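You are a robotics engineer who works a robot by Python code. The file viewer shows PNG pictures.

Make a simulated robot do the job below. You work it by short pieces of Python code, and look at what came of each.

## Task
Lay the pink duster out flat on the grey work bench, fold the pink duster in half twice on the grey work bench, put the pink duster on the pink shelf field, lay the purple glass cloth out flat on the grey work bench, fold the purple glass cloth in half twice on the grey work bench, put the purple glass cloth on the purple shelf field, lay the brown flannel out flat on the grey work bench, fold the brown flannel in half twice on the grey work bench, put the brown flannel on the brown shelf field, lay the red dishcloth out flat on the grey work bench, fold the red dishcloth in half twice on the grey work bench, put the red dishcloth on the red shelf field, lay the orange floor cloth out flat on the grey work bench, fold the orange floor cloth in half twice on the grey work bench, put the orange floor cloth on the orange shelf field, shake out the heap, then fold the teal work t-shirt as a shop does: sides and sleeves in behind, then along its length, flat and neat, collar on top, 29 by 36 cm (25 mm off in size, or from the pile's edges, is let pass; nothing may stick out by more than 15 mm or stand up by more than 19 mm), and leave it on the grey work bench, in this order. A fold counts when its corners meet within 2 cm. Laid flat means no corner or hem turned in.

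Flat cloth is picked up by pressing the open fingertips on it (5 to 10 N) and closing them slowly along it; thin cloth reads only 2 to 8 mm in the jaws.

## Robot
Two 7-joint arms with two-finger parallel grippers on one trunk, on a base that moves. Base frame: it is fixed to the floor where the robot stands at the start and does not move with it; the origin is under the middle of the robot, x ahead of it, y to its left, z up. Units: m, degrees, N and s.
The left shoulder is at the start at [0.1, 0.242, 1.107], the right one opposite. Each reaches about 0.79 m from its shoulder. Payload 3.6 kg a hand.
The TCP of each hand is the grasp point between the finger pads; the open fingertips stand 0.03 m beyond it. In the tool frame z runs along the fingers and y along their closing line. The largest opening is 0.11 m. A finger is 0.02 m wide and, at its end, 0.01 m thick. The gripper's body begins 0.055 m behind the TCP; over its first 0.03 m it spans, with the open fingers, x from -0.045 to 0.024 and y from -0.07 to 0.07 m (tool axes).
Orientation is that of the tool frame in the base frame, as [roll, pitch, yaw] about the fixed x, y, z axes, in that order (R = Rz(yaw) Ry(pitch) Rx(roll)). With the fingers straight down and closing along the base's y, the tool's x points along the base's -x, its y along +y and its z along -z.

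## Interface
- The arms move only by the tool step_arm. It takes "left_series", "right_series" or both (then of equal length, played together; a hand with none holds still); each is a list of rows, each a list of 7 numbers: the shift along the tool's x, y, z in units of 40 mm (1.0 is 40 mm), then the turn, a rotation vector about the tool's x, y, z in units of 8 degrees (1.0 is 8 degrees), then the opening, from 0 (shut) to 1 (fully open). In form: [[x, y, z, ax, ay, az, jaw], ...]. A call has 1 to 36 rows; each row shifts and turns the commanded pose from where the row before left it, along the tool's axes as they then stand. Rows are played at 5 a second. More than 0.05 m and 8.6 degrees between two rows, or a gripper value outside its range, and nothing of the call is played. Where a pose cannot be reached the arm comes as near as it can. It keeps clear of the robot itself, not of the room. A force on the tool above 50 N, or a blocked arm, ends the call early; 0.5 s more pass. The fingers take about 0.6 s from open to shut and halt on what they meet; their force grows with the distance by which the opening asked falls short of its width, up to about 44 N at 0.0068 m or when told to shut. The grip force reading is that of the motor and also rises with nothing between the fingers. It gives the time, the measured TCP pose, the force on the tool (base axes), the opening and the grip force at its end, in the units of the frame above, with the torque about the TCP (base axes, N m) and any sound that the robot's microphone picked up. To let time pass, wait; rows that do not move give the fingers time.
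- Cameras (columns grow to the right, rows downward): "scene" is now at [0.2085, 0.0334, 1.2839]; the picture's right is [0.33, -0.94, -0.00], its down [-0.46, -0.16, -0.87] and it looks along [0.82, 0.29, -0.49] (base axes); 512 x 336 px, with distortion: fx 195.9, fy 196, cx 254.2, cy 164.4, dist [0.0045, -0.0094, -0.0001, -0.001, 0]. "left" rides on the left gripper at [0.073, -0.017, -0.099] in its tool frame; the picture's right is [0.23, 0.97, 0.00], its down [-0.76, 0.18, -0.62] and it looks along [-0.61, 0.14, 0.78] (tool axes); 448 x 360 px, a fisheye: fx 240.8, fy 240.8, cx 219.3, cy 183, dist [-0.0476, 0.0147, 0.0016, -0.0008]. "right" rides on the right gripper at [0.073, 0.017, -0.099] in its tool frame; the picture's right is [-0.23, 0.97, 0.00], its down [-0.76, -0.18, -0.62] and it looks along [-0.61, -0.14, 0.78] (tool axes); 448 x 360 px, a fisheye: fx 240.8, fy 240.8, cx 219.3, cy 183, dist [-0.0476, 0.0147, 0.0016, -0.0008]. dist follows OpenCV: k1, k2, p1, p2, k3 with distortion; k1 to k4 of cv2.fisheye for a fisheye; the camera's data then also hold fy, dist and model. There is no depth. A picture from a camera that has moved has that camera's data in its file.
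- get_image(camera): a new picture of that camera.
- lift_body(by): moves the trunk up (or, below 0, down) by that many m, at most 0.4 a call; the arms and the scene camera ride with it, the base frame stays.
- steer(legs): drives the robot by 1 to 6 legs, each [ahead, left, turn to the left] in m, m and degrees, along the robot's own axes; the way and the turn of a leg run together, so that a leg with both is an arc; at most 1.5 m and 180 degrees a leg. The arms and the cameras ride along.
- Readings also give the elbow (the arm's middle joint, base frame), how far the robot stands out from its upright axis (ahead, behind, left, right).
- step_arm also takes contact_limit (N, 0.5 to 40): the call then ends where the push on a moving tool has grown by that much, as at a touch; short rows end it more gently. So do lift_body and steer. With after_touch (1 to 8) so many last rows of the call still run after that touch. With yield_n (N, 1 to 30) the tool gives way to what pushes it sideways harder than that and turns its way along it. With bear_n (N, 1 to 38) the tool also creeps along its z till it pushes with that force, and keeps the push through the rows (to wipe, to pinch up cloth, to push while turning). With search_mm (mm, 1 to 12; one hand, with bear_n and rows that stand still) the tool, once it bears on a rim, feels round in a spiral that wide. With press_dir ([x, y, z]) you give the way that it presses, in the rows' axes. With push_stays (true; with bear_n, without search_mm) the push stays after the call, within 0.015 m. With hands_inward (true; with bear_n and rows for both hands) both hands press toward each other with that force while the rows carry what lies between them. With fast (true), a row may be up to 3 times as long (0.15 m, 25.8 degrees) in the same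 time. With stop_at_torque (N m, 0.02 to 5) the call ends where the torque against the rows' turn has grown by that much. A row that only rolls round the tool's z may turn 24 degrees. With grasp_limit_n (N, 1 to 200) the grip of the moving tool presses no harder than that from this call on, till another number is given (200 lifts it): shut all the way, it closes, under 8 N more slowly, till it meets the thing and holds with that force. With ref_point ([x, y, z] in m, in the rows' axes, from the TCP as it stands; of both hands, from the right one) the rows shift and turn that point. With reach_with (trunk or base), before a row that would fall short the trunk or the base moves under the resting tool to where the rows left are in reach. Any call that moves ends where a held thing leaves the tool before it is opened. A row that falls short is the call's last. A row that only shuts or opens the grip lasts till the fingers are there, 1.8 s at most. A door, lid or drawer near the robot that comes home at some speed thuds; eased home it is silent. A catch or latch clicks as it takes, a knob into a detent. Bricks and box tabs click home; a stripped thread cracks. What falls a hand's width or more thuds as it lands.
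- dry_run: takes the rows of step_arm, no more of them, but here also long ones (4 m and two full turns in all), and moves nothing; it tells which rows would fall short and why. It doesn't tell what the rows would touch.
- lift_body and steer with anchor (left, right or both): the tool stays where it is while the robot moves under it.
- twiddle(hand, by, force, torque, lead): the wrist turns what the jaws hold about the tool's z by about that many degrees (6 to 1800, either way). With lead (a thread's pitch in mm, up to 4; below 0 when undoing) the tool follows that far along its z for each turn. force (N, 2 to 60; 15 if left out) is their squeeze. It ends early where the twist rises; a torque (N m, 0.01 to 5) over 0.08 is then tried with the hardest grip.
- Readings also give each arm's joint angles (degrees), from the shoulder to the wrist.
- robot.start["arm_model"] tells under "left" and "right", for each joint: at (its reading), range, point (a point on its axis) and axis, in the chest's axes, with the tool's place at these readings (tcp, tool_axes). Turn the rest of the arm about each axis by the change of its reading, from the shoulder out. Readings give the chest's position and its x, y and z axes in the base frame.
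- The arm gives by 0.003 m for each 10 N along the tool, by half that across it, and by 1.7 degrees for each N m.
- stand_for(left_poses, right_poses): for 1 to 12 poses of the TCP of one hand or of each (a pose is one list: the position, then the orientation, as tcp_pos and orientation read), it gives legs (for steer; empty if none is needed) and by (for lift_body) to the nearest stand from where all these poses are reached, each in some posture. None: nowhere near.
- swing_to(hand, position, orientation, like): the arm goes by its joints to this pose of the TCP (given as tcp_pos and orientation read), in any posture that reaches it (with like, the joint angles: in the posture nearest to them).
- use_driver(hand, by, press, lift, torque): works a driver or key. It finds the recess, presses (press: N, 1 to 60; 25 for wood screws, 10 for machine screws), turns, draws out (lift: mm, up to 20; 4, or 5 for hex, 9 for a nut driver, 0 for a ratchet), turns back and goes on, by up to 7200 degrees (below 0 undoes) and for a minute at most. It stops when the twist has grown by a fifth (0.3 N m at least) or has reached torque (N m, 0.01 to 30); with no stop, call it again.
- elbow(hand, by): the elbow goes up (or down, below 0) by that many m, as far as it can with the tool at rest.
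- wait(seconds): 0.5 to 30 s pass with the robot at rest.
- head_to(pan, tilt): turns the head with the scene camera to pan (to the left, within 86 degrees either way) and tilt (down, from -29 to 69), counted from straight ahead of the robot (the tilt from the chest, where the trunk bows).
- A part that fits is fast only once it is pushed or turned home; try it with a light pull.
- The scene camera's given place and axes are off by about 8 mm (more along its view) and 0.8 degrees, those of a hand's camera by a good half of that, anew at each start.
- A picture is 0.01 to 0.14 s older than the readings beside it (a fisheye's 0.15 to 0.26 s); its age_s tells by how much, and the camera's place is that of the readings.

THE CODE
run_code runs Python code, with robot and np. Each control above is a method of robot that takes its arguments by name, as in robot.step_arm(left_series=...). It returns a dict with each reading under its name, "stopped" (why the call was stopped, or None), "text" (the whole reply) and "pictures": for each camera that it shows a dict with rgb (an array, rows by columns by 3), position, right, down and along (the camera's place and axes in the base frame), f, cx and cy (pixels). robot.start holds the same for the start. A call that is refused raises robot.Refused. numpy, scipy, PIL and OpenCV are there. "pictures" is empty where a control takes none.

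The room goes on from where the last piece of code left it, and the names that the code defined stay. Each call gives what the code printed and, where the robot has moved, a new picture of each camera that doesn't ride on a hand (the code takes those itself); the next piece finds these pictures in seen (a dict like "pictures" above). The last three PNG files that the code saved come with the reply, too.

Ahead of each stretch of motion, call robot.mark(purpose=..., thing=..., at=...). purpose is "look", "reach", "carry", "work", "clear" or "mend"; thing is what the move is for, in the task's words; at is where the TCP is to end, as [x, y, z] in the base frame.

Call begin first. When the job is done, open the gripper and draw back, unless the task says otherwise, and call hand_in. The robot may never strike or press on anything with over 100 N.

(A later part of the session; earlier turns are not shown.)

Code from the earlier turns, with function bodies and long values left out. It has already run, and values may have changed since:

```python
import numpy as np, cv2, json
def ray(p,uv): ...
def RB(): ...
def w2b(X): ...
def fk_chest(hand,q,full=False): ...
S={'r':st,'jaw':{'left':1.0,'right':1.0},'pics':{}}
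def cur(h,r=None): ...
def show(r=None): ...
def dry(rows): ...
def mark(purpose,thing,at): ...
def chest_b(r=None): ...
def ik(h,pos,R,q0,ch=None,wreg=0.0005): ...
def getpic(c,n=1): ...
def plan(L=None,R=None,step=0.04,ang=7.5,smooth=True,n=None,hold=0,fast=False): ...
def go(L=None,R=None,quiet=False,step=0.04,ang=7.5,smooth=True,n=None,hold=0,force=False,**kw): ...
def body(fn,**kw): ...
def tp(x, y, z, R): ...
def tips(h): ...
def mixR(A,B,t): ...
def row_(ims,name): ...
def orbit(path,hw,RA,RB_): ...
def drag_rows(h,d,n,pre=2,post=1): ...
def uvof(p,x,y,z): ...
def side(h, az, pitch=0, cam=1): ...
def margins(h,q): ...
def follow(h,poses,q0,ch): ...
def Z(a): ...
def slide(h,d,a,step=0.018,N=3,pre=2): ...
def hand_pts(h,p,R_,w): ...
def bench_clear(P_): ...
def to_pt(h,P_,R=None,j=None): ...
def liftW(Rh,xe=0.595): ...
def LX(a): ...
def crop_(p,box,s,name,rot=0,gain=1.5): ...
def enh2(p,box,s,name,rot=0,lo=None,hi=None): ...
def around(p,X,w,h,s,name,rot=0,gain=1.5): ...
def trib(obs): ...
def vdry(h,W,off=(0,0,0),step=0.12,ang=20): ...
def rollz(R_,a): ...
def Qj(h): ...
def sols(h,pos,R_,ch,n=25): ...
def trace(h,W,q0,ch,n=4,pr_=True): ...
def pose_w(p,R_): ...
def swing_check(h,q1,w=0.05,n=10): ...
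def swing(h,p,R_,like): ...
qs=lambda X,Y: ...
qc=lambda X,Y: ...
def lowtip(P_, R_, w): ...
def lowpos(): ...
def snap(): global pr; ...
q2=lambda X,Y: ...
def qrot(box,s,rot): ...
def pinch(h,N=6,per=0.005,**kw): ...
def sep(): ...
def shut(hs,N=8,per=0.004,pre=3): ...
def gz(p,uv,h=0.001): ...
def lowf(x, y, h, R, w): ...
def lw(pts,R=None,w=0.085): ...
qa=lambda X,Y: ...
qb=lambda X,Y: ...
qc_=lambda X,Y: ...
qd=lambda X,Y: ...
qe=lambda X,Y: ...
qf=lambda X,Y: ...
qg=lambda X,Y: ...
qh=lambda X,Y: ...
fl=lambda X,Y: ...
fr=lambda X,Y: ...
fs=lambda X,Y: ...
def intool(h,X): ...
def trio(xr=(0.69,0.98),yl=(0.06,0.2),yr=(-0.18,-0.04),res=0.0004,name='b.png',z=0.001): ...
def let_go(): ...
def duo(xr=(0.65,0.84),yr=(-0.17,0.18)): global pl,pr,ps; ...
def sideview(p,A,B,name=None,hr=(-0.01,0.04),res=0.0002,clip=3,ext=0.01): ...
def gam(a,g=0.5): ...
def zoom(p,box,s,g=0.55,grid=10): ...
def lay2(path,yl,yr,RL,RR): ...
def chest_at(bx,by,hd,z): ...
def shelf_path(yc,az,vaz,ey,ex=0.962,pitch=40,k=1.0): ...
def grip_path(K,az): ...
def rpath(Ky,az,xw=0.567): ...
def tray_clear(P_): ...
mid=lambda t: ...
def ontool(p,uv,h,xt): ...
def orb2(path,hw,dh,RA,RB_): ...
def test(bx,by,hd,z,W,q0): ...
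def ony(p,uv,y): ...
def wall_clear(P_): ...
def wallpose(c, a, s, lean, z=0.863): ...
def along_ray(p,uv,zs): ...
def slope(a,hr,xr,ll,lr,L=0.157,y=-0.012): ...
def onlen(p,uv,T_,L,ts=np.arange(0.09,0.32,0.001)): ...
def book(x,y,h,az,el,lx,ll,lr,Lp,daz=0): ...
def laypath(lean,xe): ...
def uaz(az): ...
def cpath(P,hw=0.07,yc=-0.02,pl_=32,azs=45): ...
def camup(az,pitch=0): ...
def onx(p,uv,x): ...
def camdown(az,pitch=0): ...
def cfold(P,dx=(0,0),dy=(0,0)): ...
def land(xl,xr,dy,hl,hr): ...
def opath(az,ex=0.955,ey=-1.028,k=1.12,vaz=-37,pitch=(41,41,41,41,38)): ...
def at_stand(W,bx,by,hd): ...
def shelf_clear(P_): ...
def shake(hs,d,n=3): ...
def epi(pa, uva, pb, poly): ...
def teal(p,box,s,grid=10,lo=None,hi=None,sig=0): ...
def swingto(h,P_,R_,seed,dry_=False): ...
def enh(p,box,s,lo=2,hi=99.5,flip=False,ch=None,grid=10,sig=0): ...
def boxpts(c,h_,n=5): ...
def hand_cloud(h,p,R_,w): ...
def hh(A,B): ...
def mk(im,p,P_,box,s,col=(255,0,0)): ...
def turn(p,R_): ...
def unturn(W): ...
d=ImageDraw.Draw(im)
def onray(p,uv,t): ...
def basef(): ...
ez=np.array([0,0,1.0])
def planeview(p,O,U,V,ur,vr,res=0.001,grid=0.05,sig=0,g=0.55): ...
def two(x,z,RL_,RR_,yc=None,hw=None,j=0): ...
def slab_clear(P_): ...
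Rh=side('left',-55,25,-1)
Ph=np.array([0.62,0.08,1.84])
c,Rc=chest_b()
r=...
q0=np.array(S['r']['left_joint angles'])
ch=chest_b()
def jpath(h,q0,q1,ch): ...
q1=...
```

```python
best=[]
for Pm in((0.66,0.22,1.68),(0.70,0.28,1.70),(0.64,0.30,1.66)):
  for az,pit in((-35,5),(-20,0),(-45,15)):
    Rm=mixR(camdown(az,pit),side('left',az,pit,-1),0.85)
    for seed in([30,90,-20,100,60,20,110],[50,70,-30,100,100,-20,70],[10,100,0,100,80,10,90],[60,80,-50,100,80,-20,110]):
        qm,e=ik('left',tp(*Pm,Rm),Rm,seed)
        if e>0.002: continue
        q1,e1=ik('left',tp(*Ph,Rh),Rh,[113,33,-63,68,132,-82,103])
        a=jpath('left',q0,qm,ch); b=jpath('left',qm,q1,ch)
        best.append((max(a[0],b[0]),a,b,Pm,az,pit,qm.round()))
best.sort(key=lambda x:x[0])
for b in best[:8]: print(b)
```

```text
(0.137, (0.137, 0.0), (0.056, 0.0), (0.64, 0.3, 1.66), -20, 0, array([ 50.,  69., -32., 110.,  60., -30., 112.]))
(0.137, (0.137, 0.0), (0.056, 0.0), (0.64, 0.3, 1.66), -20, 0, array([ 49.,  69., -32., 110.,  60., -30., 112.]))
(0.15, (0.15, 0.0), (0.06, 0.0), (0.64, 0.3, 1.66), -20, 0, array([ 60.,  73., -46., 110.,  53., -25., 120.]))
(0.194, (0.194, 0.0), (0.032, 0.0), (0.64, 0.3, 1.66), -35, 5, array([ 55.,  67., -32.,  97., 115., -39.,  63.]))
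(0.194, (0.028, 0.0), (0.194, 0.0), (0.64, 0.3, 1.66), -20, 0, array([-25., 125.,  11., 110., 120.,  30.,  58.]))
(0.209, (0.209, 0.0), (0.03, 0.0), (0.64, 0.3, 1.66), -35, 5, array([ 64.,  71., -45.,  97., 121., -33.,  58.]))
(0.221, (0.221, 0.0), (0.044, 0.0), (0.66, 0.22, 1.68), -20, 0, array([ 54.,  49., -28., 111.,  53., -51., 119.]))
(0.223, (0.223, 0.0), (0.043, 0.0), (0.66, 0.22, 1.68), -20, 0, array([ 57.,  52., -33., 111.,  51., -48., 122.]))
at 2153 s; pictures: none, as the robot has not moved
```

```python
Rm=mixR(camdown(-20,0),side('left',-20,0,-1),0.85)
r=swingto('left',tp(0.63,0.30,1.70,Rm),Rm,[50,69,-32,110,60,-30,112]); show(r)
Ph=np.array([0.60,0.06,1.84]); Rh=side('left',-50,28,-1)
r=go(L=[(tp(*Ph,Rh),Rh,0)])
r=shake(['left'],-0.10*ez,3)
r=body('wait',seconds=1.0); show(r)
ps=getpic('scene',8); print(tips('left'))
zoom(ps,(130,0,380,336),3.2,0.6,grid=20).save('a.png')
```

```text
swing left [ 56.  69. -33. 111.  67. -36. 112.] 0.0001
t 2155.1 stopped: None
  left [0.6013 0.3101 1.7006] [ 70.   13.6 -89.8] F [-0.3  0.5 -1. ] w 0.0027 g 31.3 q [-16, 135, 1, 111, 115, 34, 72]
  right [ 0.5151 -0.355   1.4525] [53.5 85.2  1.5] F [ 0.6 -0.7 -0.1] w 0.0392 g 0.1 q [5, 41, 12, 100, 134, -72, -44]
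  base [ 0.059 -0.029] -0.1 chest [ 0.06  -0.03   1.621] bow 0.0 trunk [-0.734, 0.03]
t 2157.5 stopped: None
  left [0.5838 0.0813 1.8532] [ 40.    0.2 -62.4] F [-0.3  0.8 -0.9] w 0.0027 g 31.0 q [-42, 145, 76, 76, 148, -60, 98]
  right [ 0.5148 -0.3549  1.4527] [53.7 85.2  1.3] F [ 0.2 -0.3  0.8] w 0.0392 g 0.0 q [5, 41, 12, 100, 134, -72, -44]
  base [ 0.058 -0.029] -0.1 chest [ 0.061 -0.029  1.619] bow 0.0 trunk [-0.734, 0.03]
t 2160.9 stopped: None
  left [0.5858 0.0764 1.8561] [ 40.1   0.2 -62.3] F [-0.2 -0.1 -1.1] w 0.0027 g 31.9 q [-44, 146, 79, 74, 146, -61, 99]
  right [ 0.5151 -0.355   1.4526] [53.6 85.2  1.5] F [ 0.3  0.  -0.2] w 0.0392 g 0.0 q [5, 41, 12, 100, 134, -72, -44]
  base [ 0.059 -0.029] -0.1 chest [ 0.06  -0.029  1.619] bow 0.0 trunk [-0.734, 0.03]
[0.60291931 0.05607078 1.84215482]
at 2162 s; pictures: scene, a.png
```

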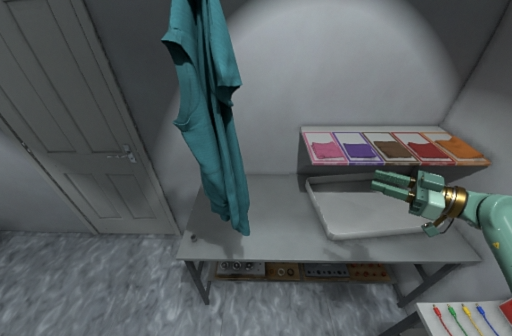

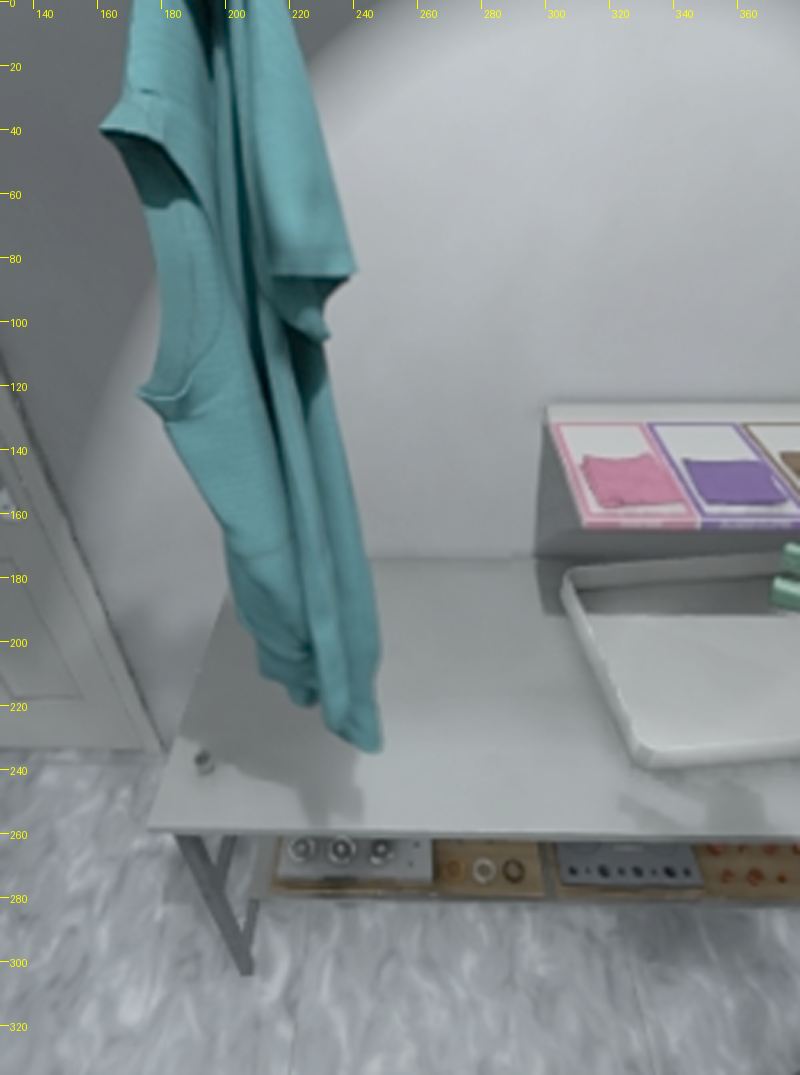

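```python
Rg=camdown(55,5)
mark('reach','teal work t-shirt',[0.58,-0.02,1.17])
r=go(R=[(tp(0.51,-0.13,1.19,Rg),Rg,0.35)],step=0.04,hold=1)
ps=getpic('scene',12); pr=getpic('right',12)
bx=(120,0,330,230)
row_([zoom(pr,bx,3.8,0.5,grid=20),enh(pr,bx,3.8,sig=3,lo=4,hi=96,grid=20)],'c.png')
bx=(190,90,270,245)
row_([zoom(ps,bx,6.5,0.55),enh(ps,bx,6.5,sig=2.5,lo=4,hi=96)],'a.png')
```

```text
t 2164.9 stopped: None
  left [0.5855 0.0759 1.8562] [ 40.1   0.2 -62.3] F [-0.4  0.1 -1.7] w 0.0027 g 32.0 q [-44, 146, 79, 74, 146, -61, 99]
  right [ 0.4901 -0.1544  1.1921] [52.5 85.   2.1] F [ 0.4  0.2 -0.2] w 0.0392 g 0.1 q [0, 5, 0, 76, 117, -66, -86]
  base [ 0.059 -0.029] -0.1 chest [ 0.06  -0.029  1.619] bow 0.0 trunk [-0.734, 0.03]
at 2166 s; pictures: scene, c.png, a.png
```

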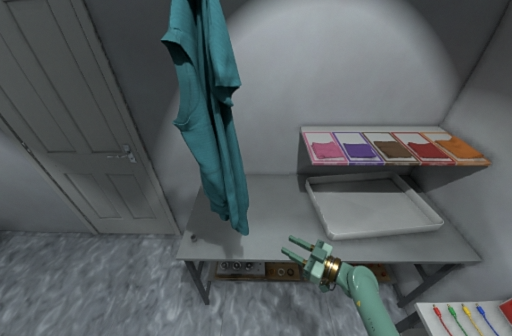

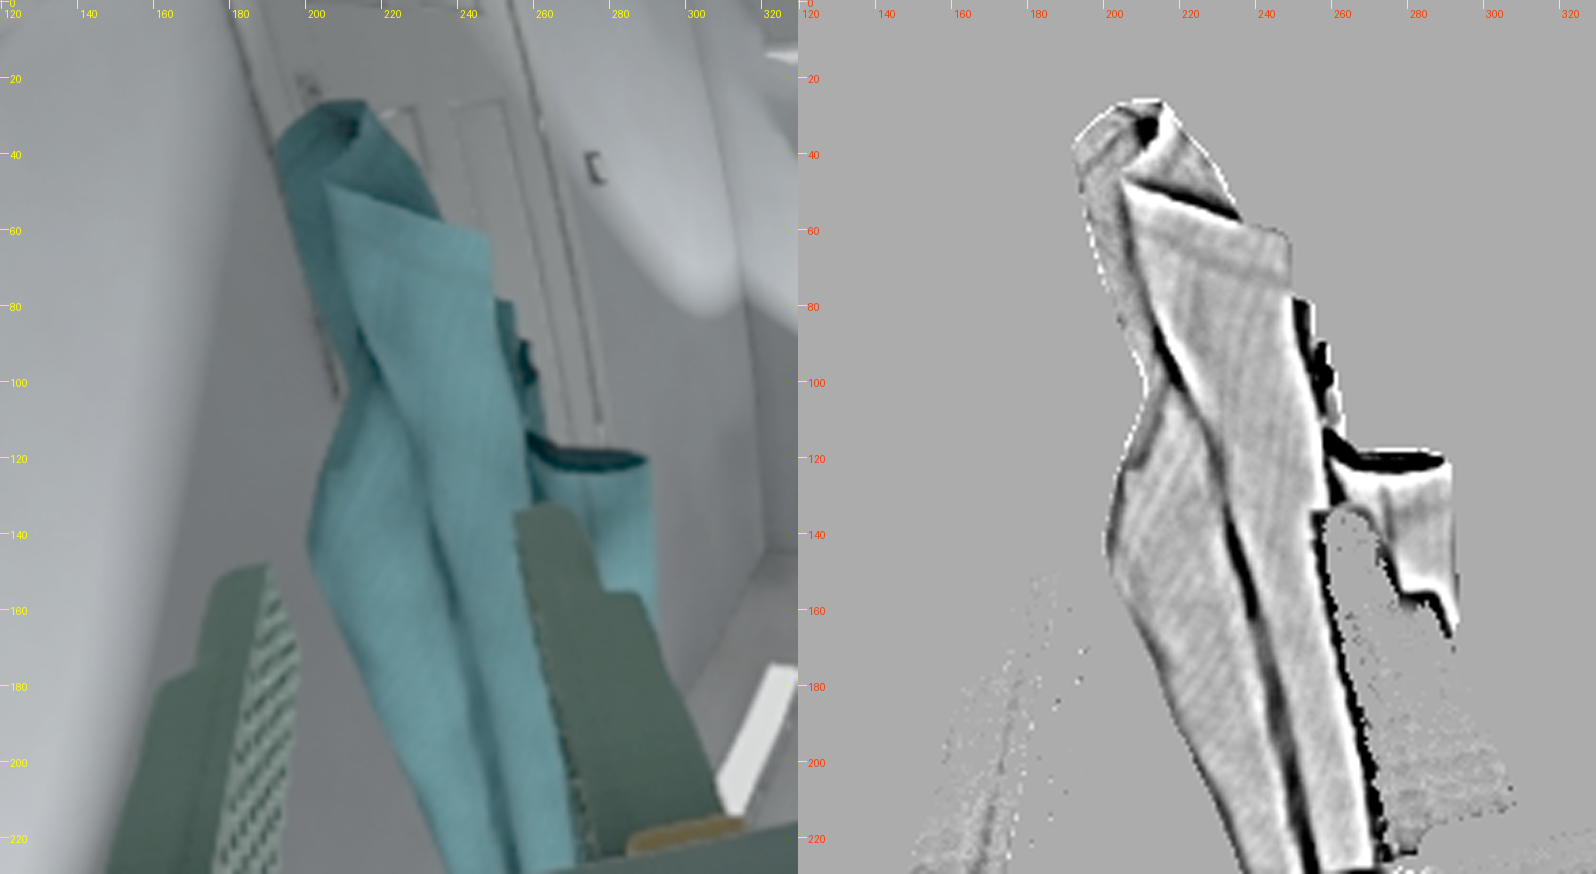

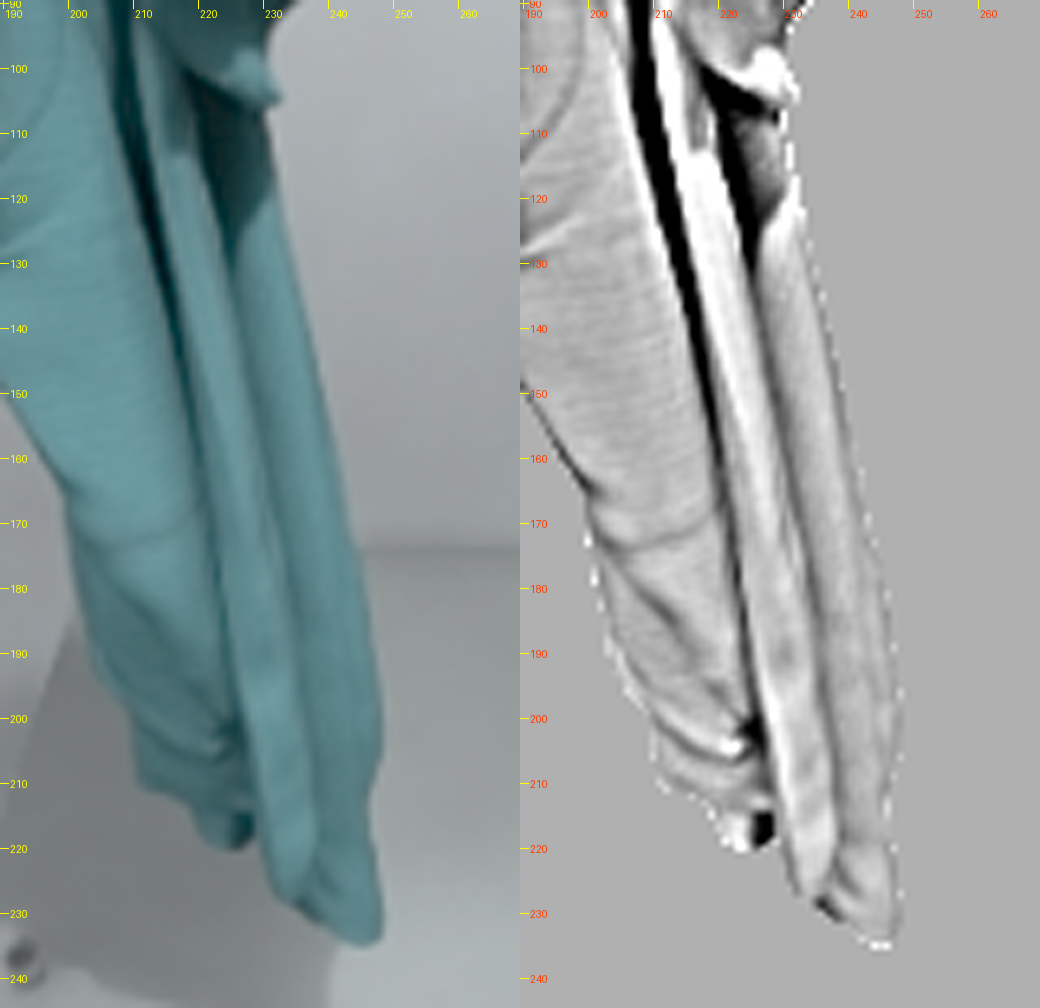

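```python
TL=tips('left')
for a,b in(((275,122),(234,228)),((291,121),(231,226)),((262,120),(238,225)),((248,62),(240,231)),((205,48),(246,234))):
    X,e=trib([(pr,a),(ps,b)]); print(X,e,np.linalg.norm(X-TL).round(3))
pr=getpic('right',24)
bx=(245,100,305,180)
row_([zoom(pr,bx,11,0.5),enh(pr,bx,11,sig=3,lo=6,hi=94)],'c.png')
```

```text
[0.545  0.0336 1.2298] [5.8 2.4] 0.616
[0.5371 0.0474 1.2386] [1.2 0.5] 0.607
[0.5587 0.0224 1.224 ] [4.8 1.9] 0.621
[0.5735 0.0253 1.1526] [2.3 0.8] 0.691
[ 0.5957 -0.0023  1.1183] [8.5 2.8] 0.726
at 2166 s; pictures: c.png
```

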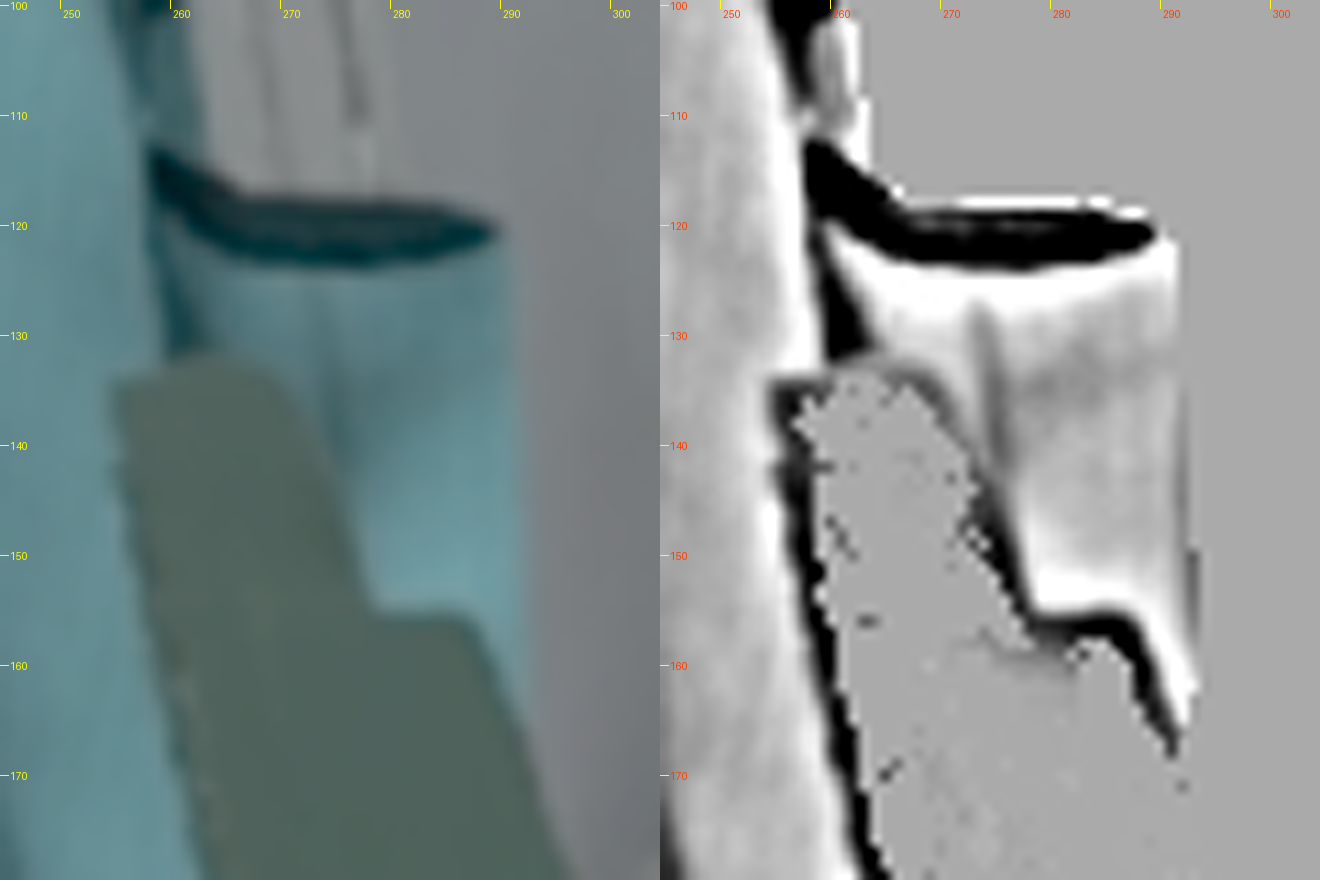

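```python
Rh2=side('left',-15,25,-1); Rg=camdown(18,-15)
WL=[(tp(0.63,0.04,1.84,Rh2),Rh2,0)]; WR=[(tp(0.46,-0.03,1.215,Rg),Rg,0.33)]
r=go(L=WL,R=WR,step=0.025,hold=6)
ps=getpic('scene',10); pr=getpic('right',12)
bx=(120,0,330,230)
row_([zoom(pr,bx,3.8,0.5,grid=20),enh(pr,bx,3.8,sig=3,lo=4,hi=96,grid=20)],'c.png')
bx=(190,110,280,275)
row_([zoom(ps,bx,6,0.55),enh(ps,bx,6,sig=2.5,lo=4,hi=96)],'a.png')
```

```text
DRY: left hand would fall short: row 4, 5, 6, 7 (row 4: joint 2 at its end (1 is at the shoulder); short by 0.008 m and 7.0 degrees; another posture of the arm reaches the last pose; with reach_with the robot looks for a place from which the rows are in reach)
right hand would fall short: row 5, 6 (row 5: the arm would meet the robot's body; short by 0.023 m and 7.0 degrees; another posture of the arm reaches the last pose; with reach_with the robot looks for a place from which the rows are in reach)
Traceback (most recent call last):
  File "code768", line 3, in <module>
    r=go(L=WL,R=WR,step=0.025,hold=6)
  File "code26", line 46, in go
    if not force: raise RuntimeError('not in reach')
                  ^^^^^^^^^^^^^^^^^^^^^^^^^^^^^^^^^^
RuntimeError: not in reach
at 2166 s; pictures: scene
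```

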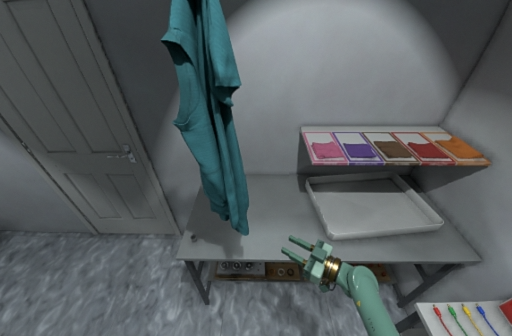

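```python
q0=np.array(S['r']['left_joint angles']); ch=chest_b()
Pt=np.array([0.66,0.14,1.84]); Rt=side('left',-3,24,-1)
for seed in([120,15,-70,70,100,-70,130],[110,10,-30,80,60,-80,140],[130,20,-100,70,120,-50,120]):
    q1,e=ik('left',tp(*Pt,Rt),Rt,seed); print(q1.round(),round(e,4))
q1,e=ik('left',tp(*Pt,Rt),Rt,[120,15,-70,70,100,-70,130])
for Pm,az,pit in(((0.52,0.33,1.69),-25,12),((0.50,0.38,1.68),-25,15),((0.50,0.36,1.64),-30,20)):
    Rm=side('left',az,pit,-1)
    out=trace('left',[cur('left'),(tp(*Pm,Rm),Rm)],q0,ch,n=10); qm=out[-1][0]
    print(vdry('left',[(tp(*Pm,Rm),Rm,0)]),jpath('left',qm,q1,ch))
```

```text
[125.  31. -84.  81.  93. -88. 165.] 0.0001
[ 100.   18.  -38.   81.   76. -120.  162.] 0.0002
[ 149.   26. -122.   81.  107.  -61.  161.] 0.0002
   [-51 145  90  75 138 -66 105] e 0.002 elbow [0.29 0.37 1.79]
   [-54  85  80 122 105 -41 108] e 0.000 elbow [0.08 0.53 1.62]
every row is in reach (0.13, 0.073)
   [-51 145  90  75 138 -66 105] e 0.002 elbow [0.29 0.37 1.79]
   [-53  80  82 117 119 -50  95] e 0.000 elbow [0.06 0.52 1.6 ]
every row is in reach (0.139, 0.08)
   [-51 145  90  75 138 -66 105] e 0.002 elbow [0.29 0.37 1.79]
   [-58  81  81 118 124 -51  89] e 0.000 elbow [0.06 0.53 1.6 ]
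every row is in reach (0.131, 0.064)
at 2166 s; pictures: scene
```

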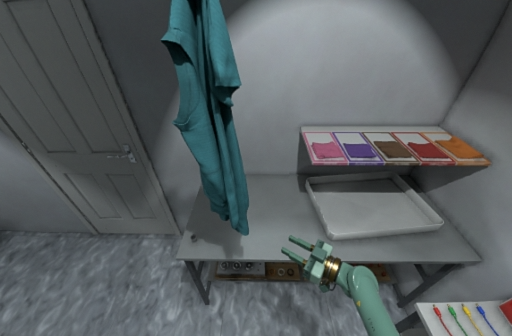

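```python
Rm=side('left',-25,12,-1)
mark('mend','teal work t-shirt',tp(*Pt,Rt))
r=go(L=[(tp(0.52,0.32,1.69,Rm),Rm,0)])
r=body('elbow',hand='left',by=-0.12); show(r)
Rt=mixR(camdown(-5,24),side('left',-5,24,-1),0.85)
WL=[(tp(0.62,0.22,1.72,mixR(Rm,Rt,0.5)),mixR(Rm,Rt,0.5),0),(tp(*Pt,Rt),Rt,0)]
trace('left',[cur('left')]+WL,S['r']['left_joint angles'],chest_b(),n=8); print(dry(plan(WL)))
```

```text
t 2168.4 stopped: None
  left [0.4917 0.3333 1.6941] [ 65.    0.1 -78. ] F [-0.1  0.5 -1.6] w 0.0027 g 32.0 q [-33, 85, 60, 124, 101, -43, 112]
  right [ 0.4899 -0.1538  1.1923] [52.7 84.8  1.9] F [-0.2 -0.1 -0.4] w 0.0392 g 0.0 q [0, 5, 0, 75, 117, -66, -86]
  base [ 0.059 -0.029] -0.1 chest [ 0.06  -0.028  1.621] bow 0.0 trunk [-0.734, 0.03]
t 2170.4 stopped: None
  left [0.4936 0.3345 1.6948] [ 64.9  -0.  -78. ] F [-0.5  0.3 -1.5] w 0.0027 g 31.6 q [28, 58, 19, 124, 101, -81, 120]
  right [ 0.4906 -0.1543  1.1919] [52.1 84.8  2.6] F [-1.2 -0.6 -0.6] w 0.0392 g 0.1 q [0, 5, 0, 75, 117, -66, -86]
  base [ 0.059 -0.029] -0.1 chest [ 0.061 -0.029  1.621] bow 0.1 trunk [-0.734, 0.03]
   [ 28  58  19 123 101 -81 119] e 0.000 elbow [0.18 0.48 1.5 ]
   [ 70  44 -26 112  80 -96 141] e 0.000 elbow [0.31 0.42 1.57]
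   [ 101   21  -41   82   79 -116  148] e 0.000 elbow [0.37 0.31 1.7 ]
every row is in reach
at 2171 s; pictures: scene
```

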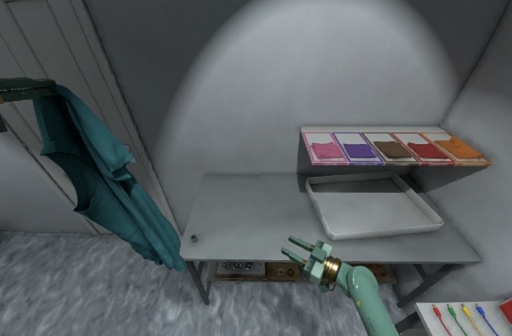

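```python
Rg=camdown(35,-12)
mark('reach','teal work t-shirt',[0.60,0.07,1.23])
WR=[(tp(0.51,-0.06,1.20,mixR(cur('right')[1],Rg,0.5)),mixR(cur('right')[1],Rg,0.5),0.33),(tp(0.52,0.01,1.215,Rg),Rg,0.33)]
r=go(L=WL,R=WR,step=0.03,hold=8)
ps=getpic('scene',10); pr=getpic('right',12)
bx=(120,0,330,230)
row_([zoom(pr,bx,3.8,0.5,grid=20),enh(pr,bx,3.8,sig=3,lo=4,hi=96,grid=20)],'c.png')
bx=(160,90,260,255)
row_([zoom(ps,bx,6,0.55),enh(ps,bx,6,sig=2.5,lo=4,hi=96)],'a.png')
```

```text
DRY: right hand would fall short: row 9, 10, 11 (row 9: the arm would meet the robot's body; short by 0.005 m and 1.0 degrees; another posture of the arm reaches the last pose; with reach_with the robot looks for a place from which the rows are in reach)
Traceback (most recent call last):
  File "code771", line 4, in <module>
    r=go(L=WL,R=WR,step=0.03,hold=8)
  File "code26", line 46, in go
    if not force: raise RuntimeError('not in reach')
                  ^^^^^^^^^^^^^^^^^^^^^^^^^^^^^^^^^^
RuntimeError: not in reach
at 2171 s; pictures: scene
```

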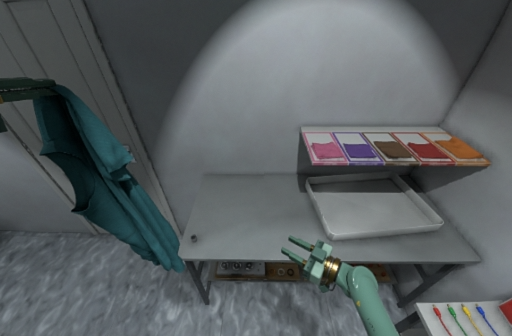

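```python
for az,pit,P_ in((42,-5,(0.53,0.0,1.215)),(38,0,(0.53,0.0,1.225)),(35,5,(0.53,0.01,1.235)),(45,-10,(0.54,0.0,1.215))):
    Rg=camdown(az,pit); W=[(tp(*P_,Rg),Rg,0.33)]
    print(az,pit,dry(plan(None,W))[:100],'|',dry(plan(None,W+[(tp(0.63,0.10,1.25,Rg),Rg,0.33)]))[:150])
```

```text
42 -5 every row is in reach | right hand would fall short: row 6, 7, 8 (row 6: the arm would meet the robot's body; short by 0.02 m and 0.0 degrees; another posture of the arm reac
38 0 every row is in reach | right hand would fall short: row 6, 8 (row 6: the arm would meet the robot's body; short by 0.029 m and 0.0 degrees; another posture of the arm reache
35 5 every row is in reach | right hand would fall short: row 6 (row 6: the arm would meet the robot's body; short by 0.008 m and 0.0 degrees; another posture of the arm reaches t
45 -10 every row is in reach | right hand would fall short: row 6, 7, 8 (row 6: the arm would meet the robot's body; short by 0.03 m and 0.0 degrees; the last pose is in reach with
at 2172 s; pictures: scene
```

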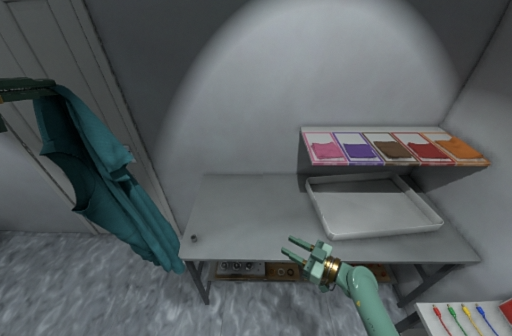

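```python
Pt=np.array([0.645,0.055,1.885]); Rt=mixR(camdown(-14,15),side('left',-14,15,-1),0.9)
WL=[(tp(0.62,0.20,1.75,mixR(Rm,Rt,0.5)),mixR(Rm,Rt,0.5),0),(tp(*Pt,Rt),Rt,0)]
Rg=camdown(35,0)
WR=[(tp(0.51,-0.09,1.23,mixR(cur('right')[1],Rg,0.5)),mixR(cur('right')[1],Rg,0.5),0.33),(tp(0.515,-0.045,1.27,Rg),Rg,0.33)]
print(dry(plan(None,WR+[(tp(0.62,0.04,1.295,Rg),Rg,0.33)]))[:150])
mark('reach','teal work t-shirt',[0.59,0.01,1.28])
r=go(L=WL,R=WR,step=0.03,hold=8)
ps=getpic('scene',10); pr=getpic('right',12)
bx=(120,0,330,230)
row_([zoom(pr,bx,3.8,0.5,grid=20),enh(pr,bx,3.8,sig=3,lo=4,hi=96,grid=20)],'c.png')
bx=(180,80,280,245)
row_([zoom(ps,bx,6,0.55),enh(ps,bx,6,sig=2.5,lo=4,hi=96)],'a.png')
```

```text
every row is in reach
t 2177.5 stopped: None
  left [0.616  0.0622 1.894 ] [ 73.7   8.4 -75.2] F [-0.7  0.2 -1.1] w 0.0027 g 31.7 q [102, 13, -39, 81, 71, -106, 147]
  right [ 0.4903 -0.0619  1.271 ] [-65.2  89.8 100.6] F [-0.3  0.5  0.1] w 0.0372 g 0.2 q [-9, -3, -15, 97, 95, -24, -88]
  base [ 0.059 -0.029] -0.1 chest [ 0.061 -0.032  1.619] bow 0.0 trunk [-0.734, 0.03]
at 2179 s; pictures: scene, c.png, a.png
```

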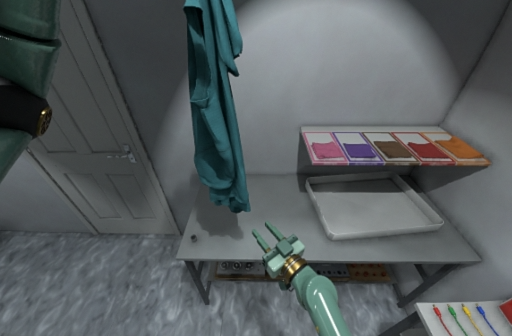

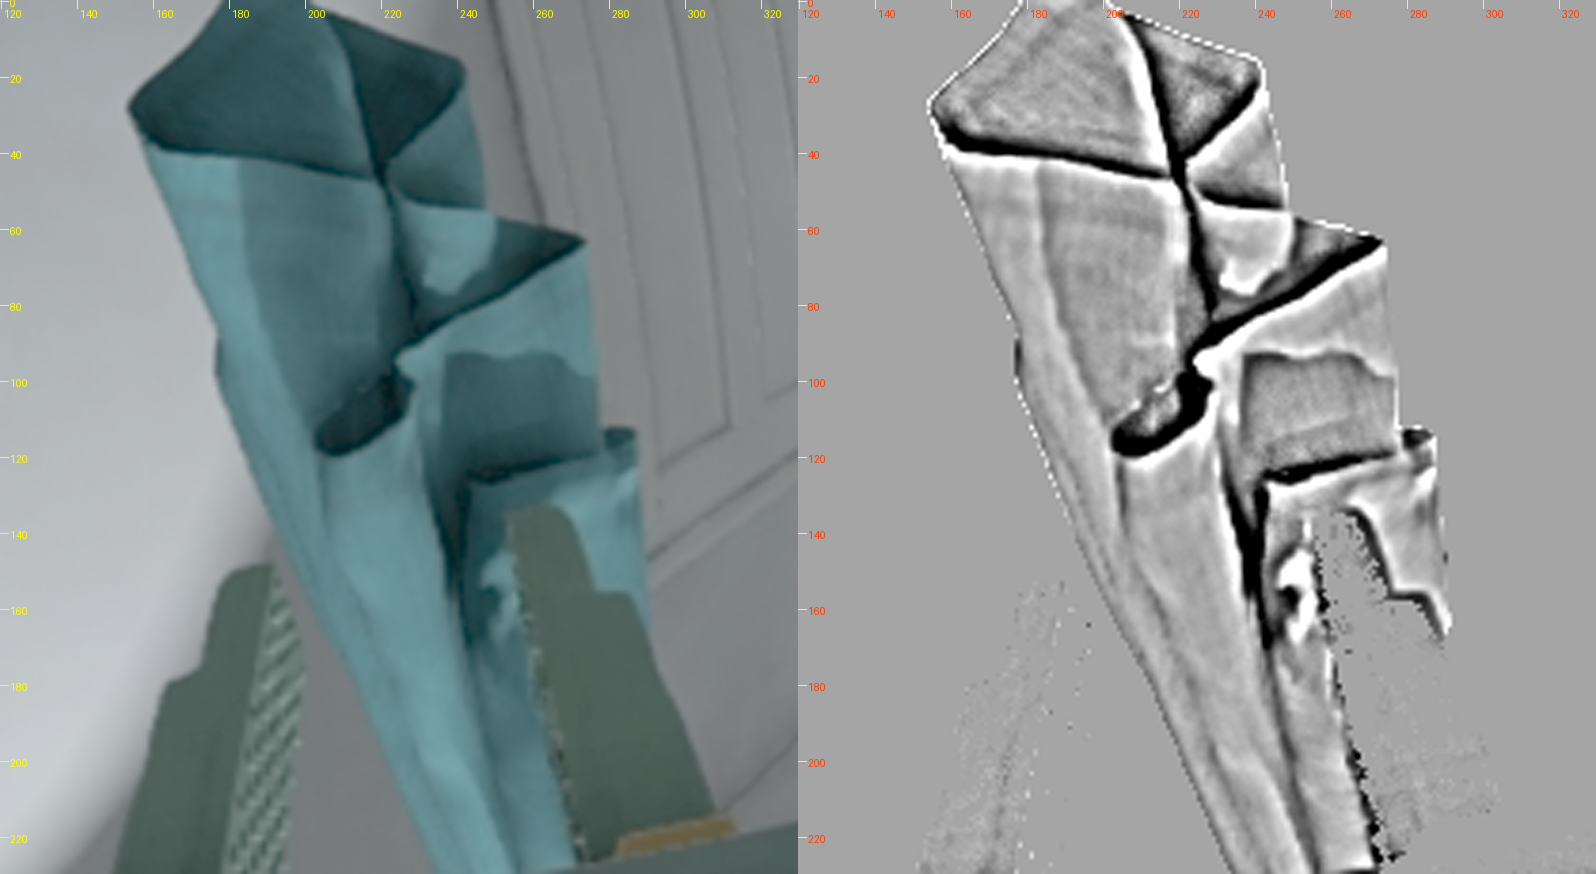

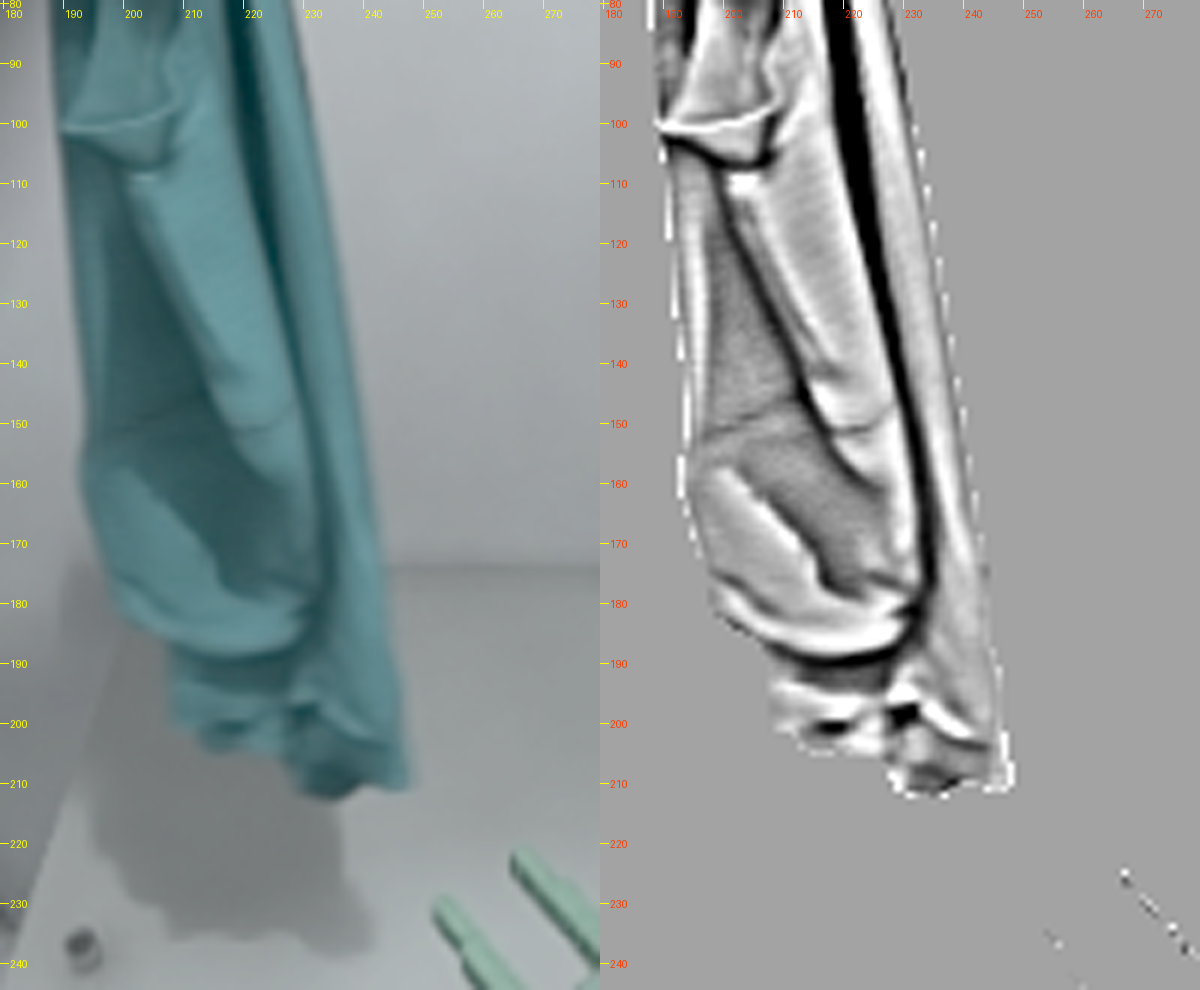

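```python
TL=tips('left')
for a,b in(((205,119),(247,210)),((203,116),(247,209)),((226,108),(240,204)),((223,100),(233,199))):
    X,e=trib([(pr,a),(ps,b)]); print(X,e,np.linalg.norm(X-TL).round(3))
pr=getpic('right',24)
bx=(180,80,260,220)
row_([zoom(pr,bx,7,0.5),enh(pr,bx,7,sig=3,lo=6,hi=94)],'c.png')
```

```text
[ 0.5801 -0.0113  1.2722] [7.9 2.2] 0.621
[ 0.585  -0.0106  1.2708] [7.2 2. ] 0.622
[0.5971 0.0173 1.2791] [1.7 0.5] 0.61
[0.6228 0.0381 1.2792] [6.3 2.1] 0.608
at 2179 s; pictures: c.png
```

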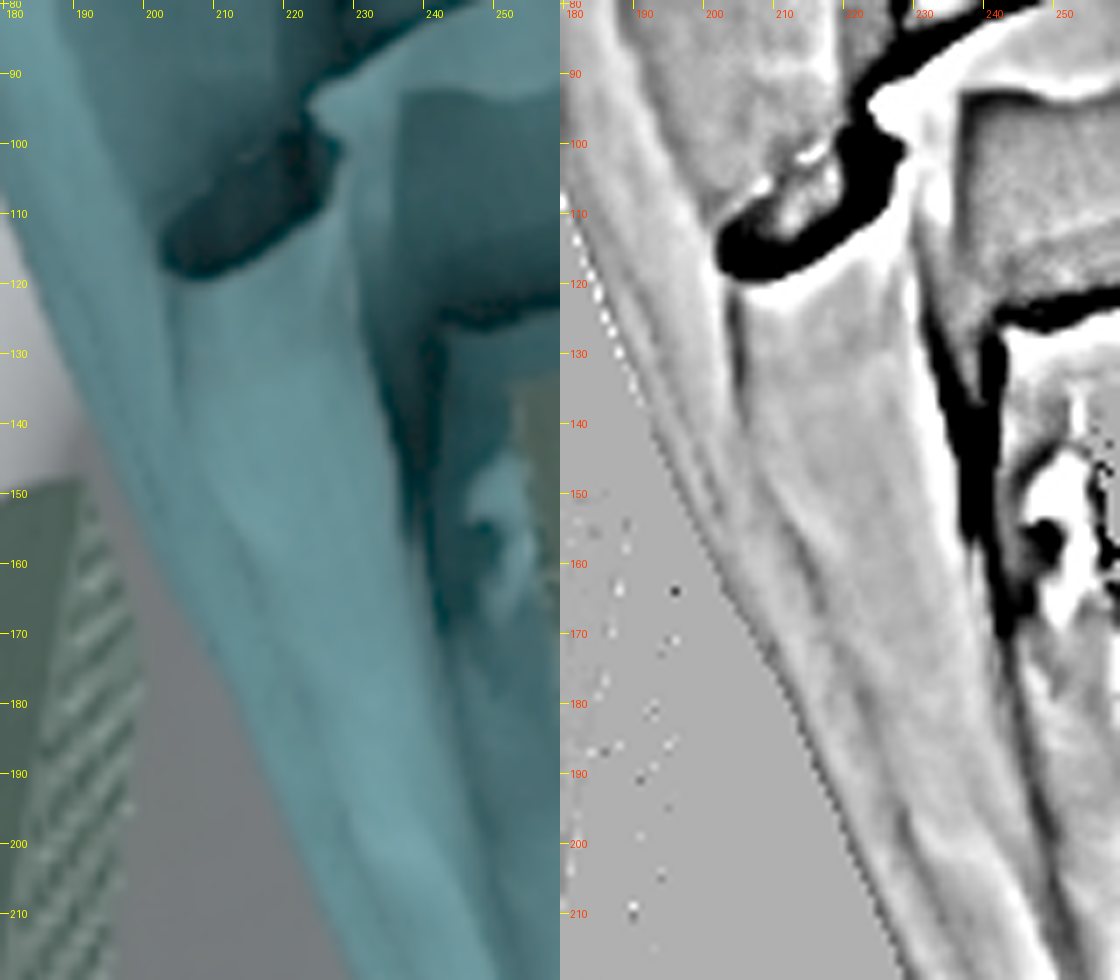

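```python
C=np.array([0.584,-0.007,1.272]); Rg=camdown(60,-10); z=Rg[:,2]
pr_a=pr
r=go(R=[to_pt('right',C+[0,0,0.012]-0.04*z,Rg,0.33)],step=0.025,hold=2)
ps=getpic('scene',10); pr=getpic('right',20)
bx=(160,50,300,220)
row_([zoom(pr,bx,5.5,0.5),enh(pr,bx,5.5,sig=3,lo=6,hi=94)],'c.png')
zoom(ps,(220,175,290,245),10,0.55).save('a.png')
```

```text
t 2180.5 stopped: None
  left [0.6156 0.0625 1.895 ] [ 73.7   8.4 -75.2] F [-0.7 -0.6 -0.8] w 0.0027 g 31.4 q [102, 13, -39, 81, 71, -106, 147]
  right [ 0.549  -0.0661  1.2711] [-121.1   80.  -179.1] F [-0.2 -0.4 -0.6] w 0.0372 g 0.1 q [14, 2, -11, 66, 133, -63, -95]
  base [ 0.058 -0.029] -0.1 chest [ 0.061 -0.031  1.619] bow 0.0 trunk [-0.734, 0.03]
at 2182 s; pictures: scene, c.png, a.png
```

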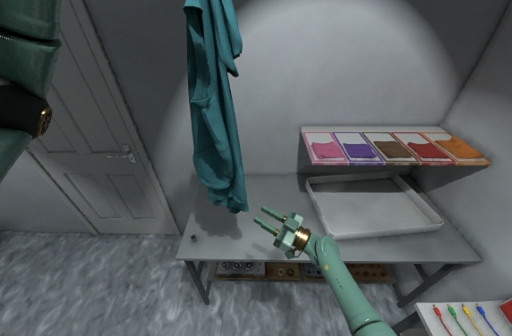

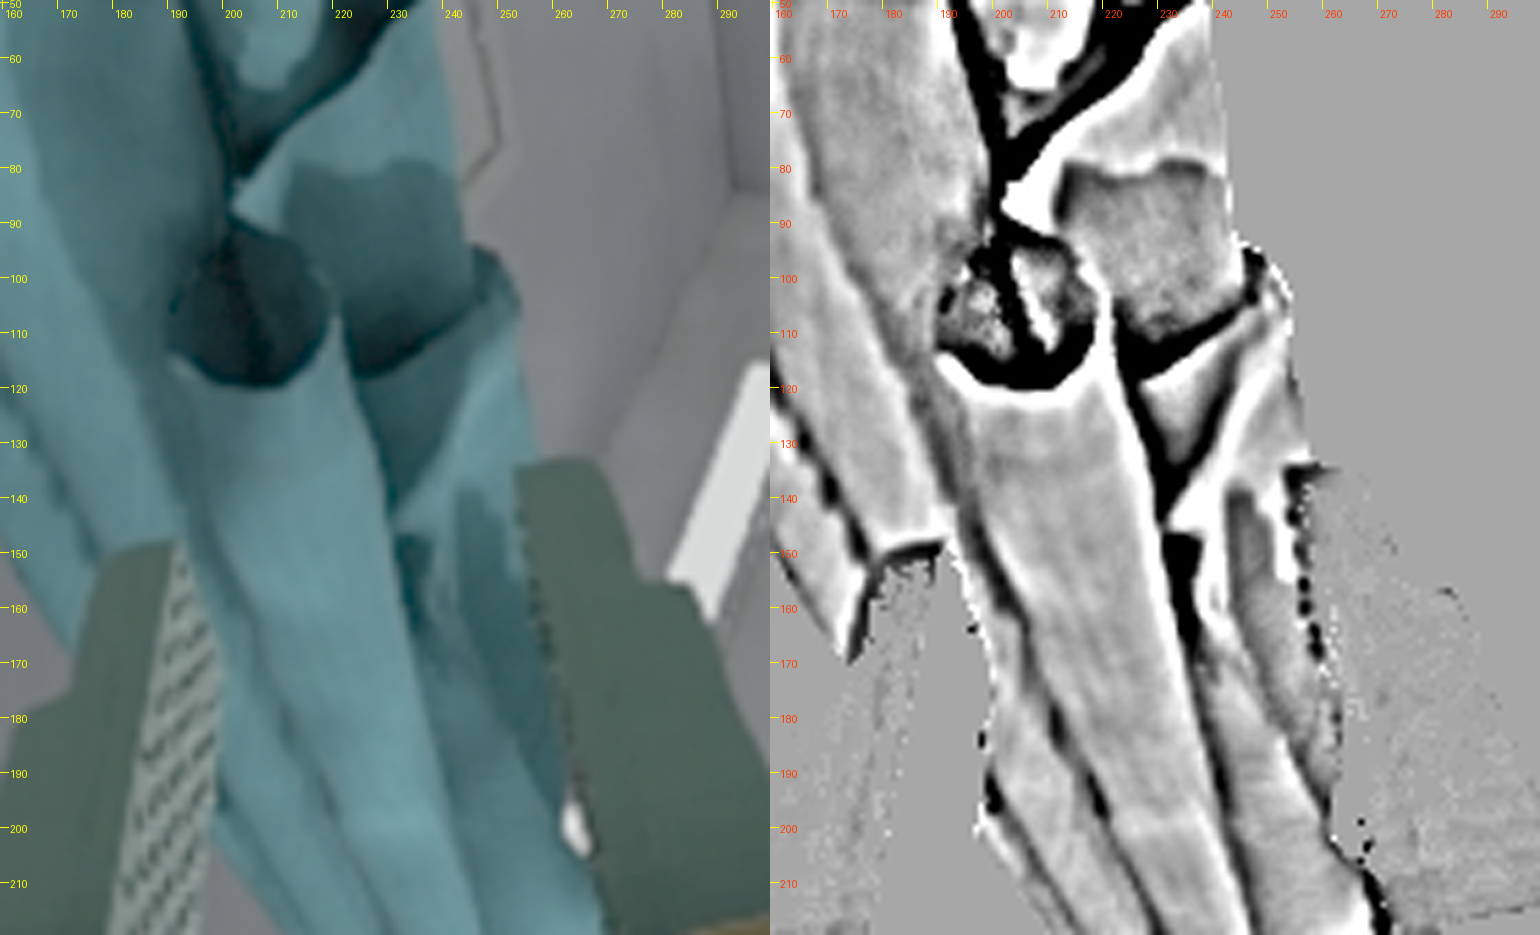

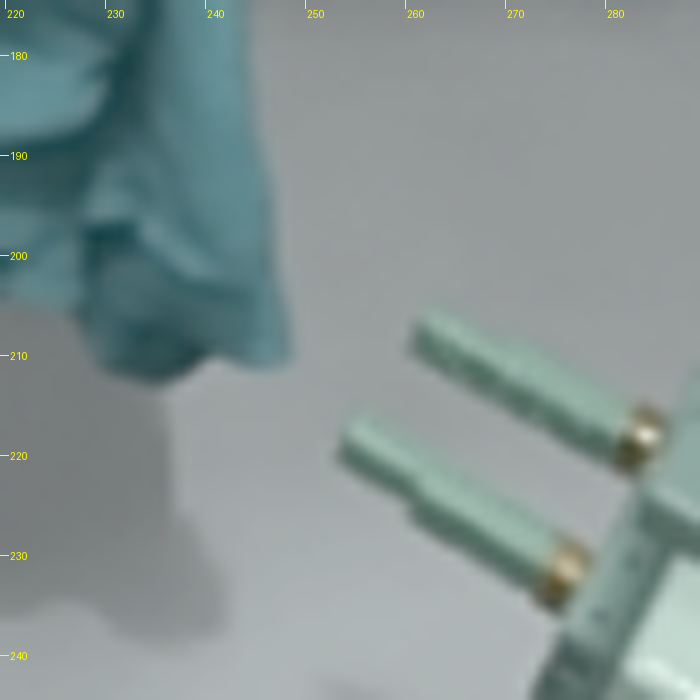

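```python
Cc,e=trib([(pr,(204.5,106)),(pr_a,(215,109))]); print(Cc,e)
Cs,e=trib([(pr,(190,112)),(pr_a,(203,116))]); print('seam',Cs,e)
print(trib([(pr,(200,119.5)),(ps,(247.5,210.5))]))
c0=w2b(pr['position']); zc=Cc[2]
print([ (c0+(d:=RB().T@ray(pr,np.array([uv],float))[0])*(zc-c0[2])/d[2]).round(3).tolist() for uv in((205,120),(190,112),(219,106),(202,91))])
```

```text
[0.607  0.0092 1.2778] [2.  1.6]
seam [ 0.6172 -0.      1.2814] [4.7 3.8]
(array([ 0.5868, -0.0125,  1.2652]), array([11.7,  2.5]))
[[0.597, -0.007, 1.278], [0.617, 0.002, 1.278], [0.595, 0.014, 1.278], [0.627, 0.038, 1.278]]
at 2182 s; pictures: none, as the robot has not moved
```

```python
Rg=camdown(72,-18); z=Rg[:,2]
G=np.array([0.610,0.013,1.297])
mark('reach','teal work t-shirt',tp(*G,Rg))
r=go(R=[to_pt('right',G-0.035*z,Rg,0.37),to_pt('right',G,Rg,0.37)],step=0.02,hold=2)
ps=getpic('scene',6); pr=getpic('right',10)
bx=(150,70,300,230)
row_([zoom(pr,bx,5,0.5),zoom(ps,(220,175,290,245),10,0.55)],'c.png')
```

```text
DRY: right hand would fall short: row 3, 4 (row 3: the arm is stretched; short by 0.005 m and 1.0 degrees; the last pose is in reach with the trunk moved by -0.1 m; with reach_with the robot looks for a place from which the rows are in reach)
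Traceback (most recent call last):
  File "code777", line 4, in <module>
    r=go(R=[to_pt('right',G-0.035*z,Rg,0.37),to_pt('right',G,Rg,0.37)],step=0.02,hold=2)
  File "code26", line 46, in go
    if not force: raise RuntimeError('not in reach')
                  ^^^^^^^^^^^^^^^^^^^^^^^^^^^^^^^^^^
RuntimeError: not in reach
at 2182 s; pictures: scene
```

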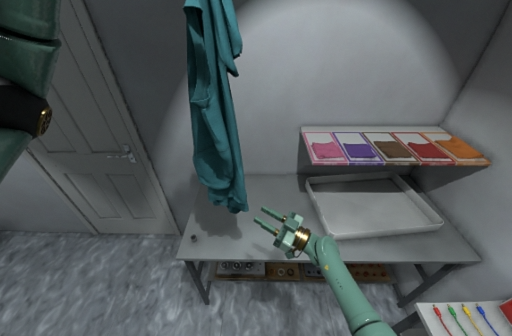

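```python
Rg=camdown(67,-12); z=Rg[:,2]
r=go(R=[to_pt('right',G-0.035*z,Rg,0.37),to_pt('right',G,Rg,0.37)],step=0.02,hold=2)
ps=getpic('scene',6); pr=getpic('right',10)
bx=(150,70,300,230)
row_([zoom(pr,bx,5,0.5),zoom(ps,(220,175,290,245),10,0.55)],'c.png')
```

```text
t 2183.0 stopped: None
  left [0.6174 0.0612 1.8944] [ 73.7   8.5 -75.1] F [-0.2 -0.9 -0.6] w 0.0027 g 31.9 q [102, 13, -39, 81, 71, -106, 147]
  right [ 0.5996 -0.0151  1.2927] [-112.8   77.9 -180. ] F [ 0.1 -0.2  0.3] w 0.0399 g 0.1 q [32, -5, -11, 40, 137, -74, -98]
  base [ 0.058 -0.029] -0.1 chest [ 0.061 -0.029  1.62 ] bow 0.1 trunk [-0.734, 0.03]
at 2184 s; pictures: scene, c.png
```

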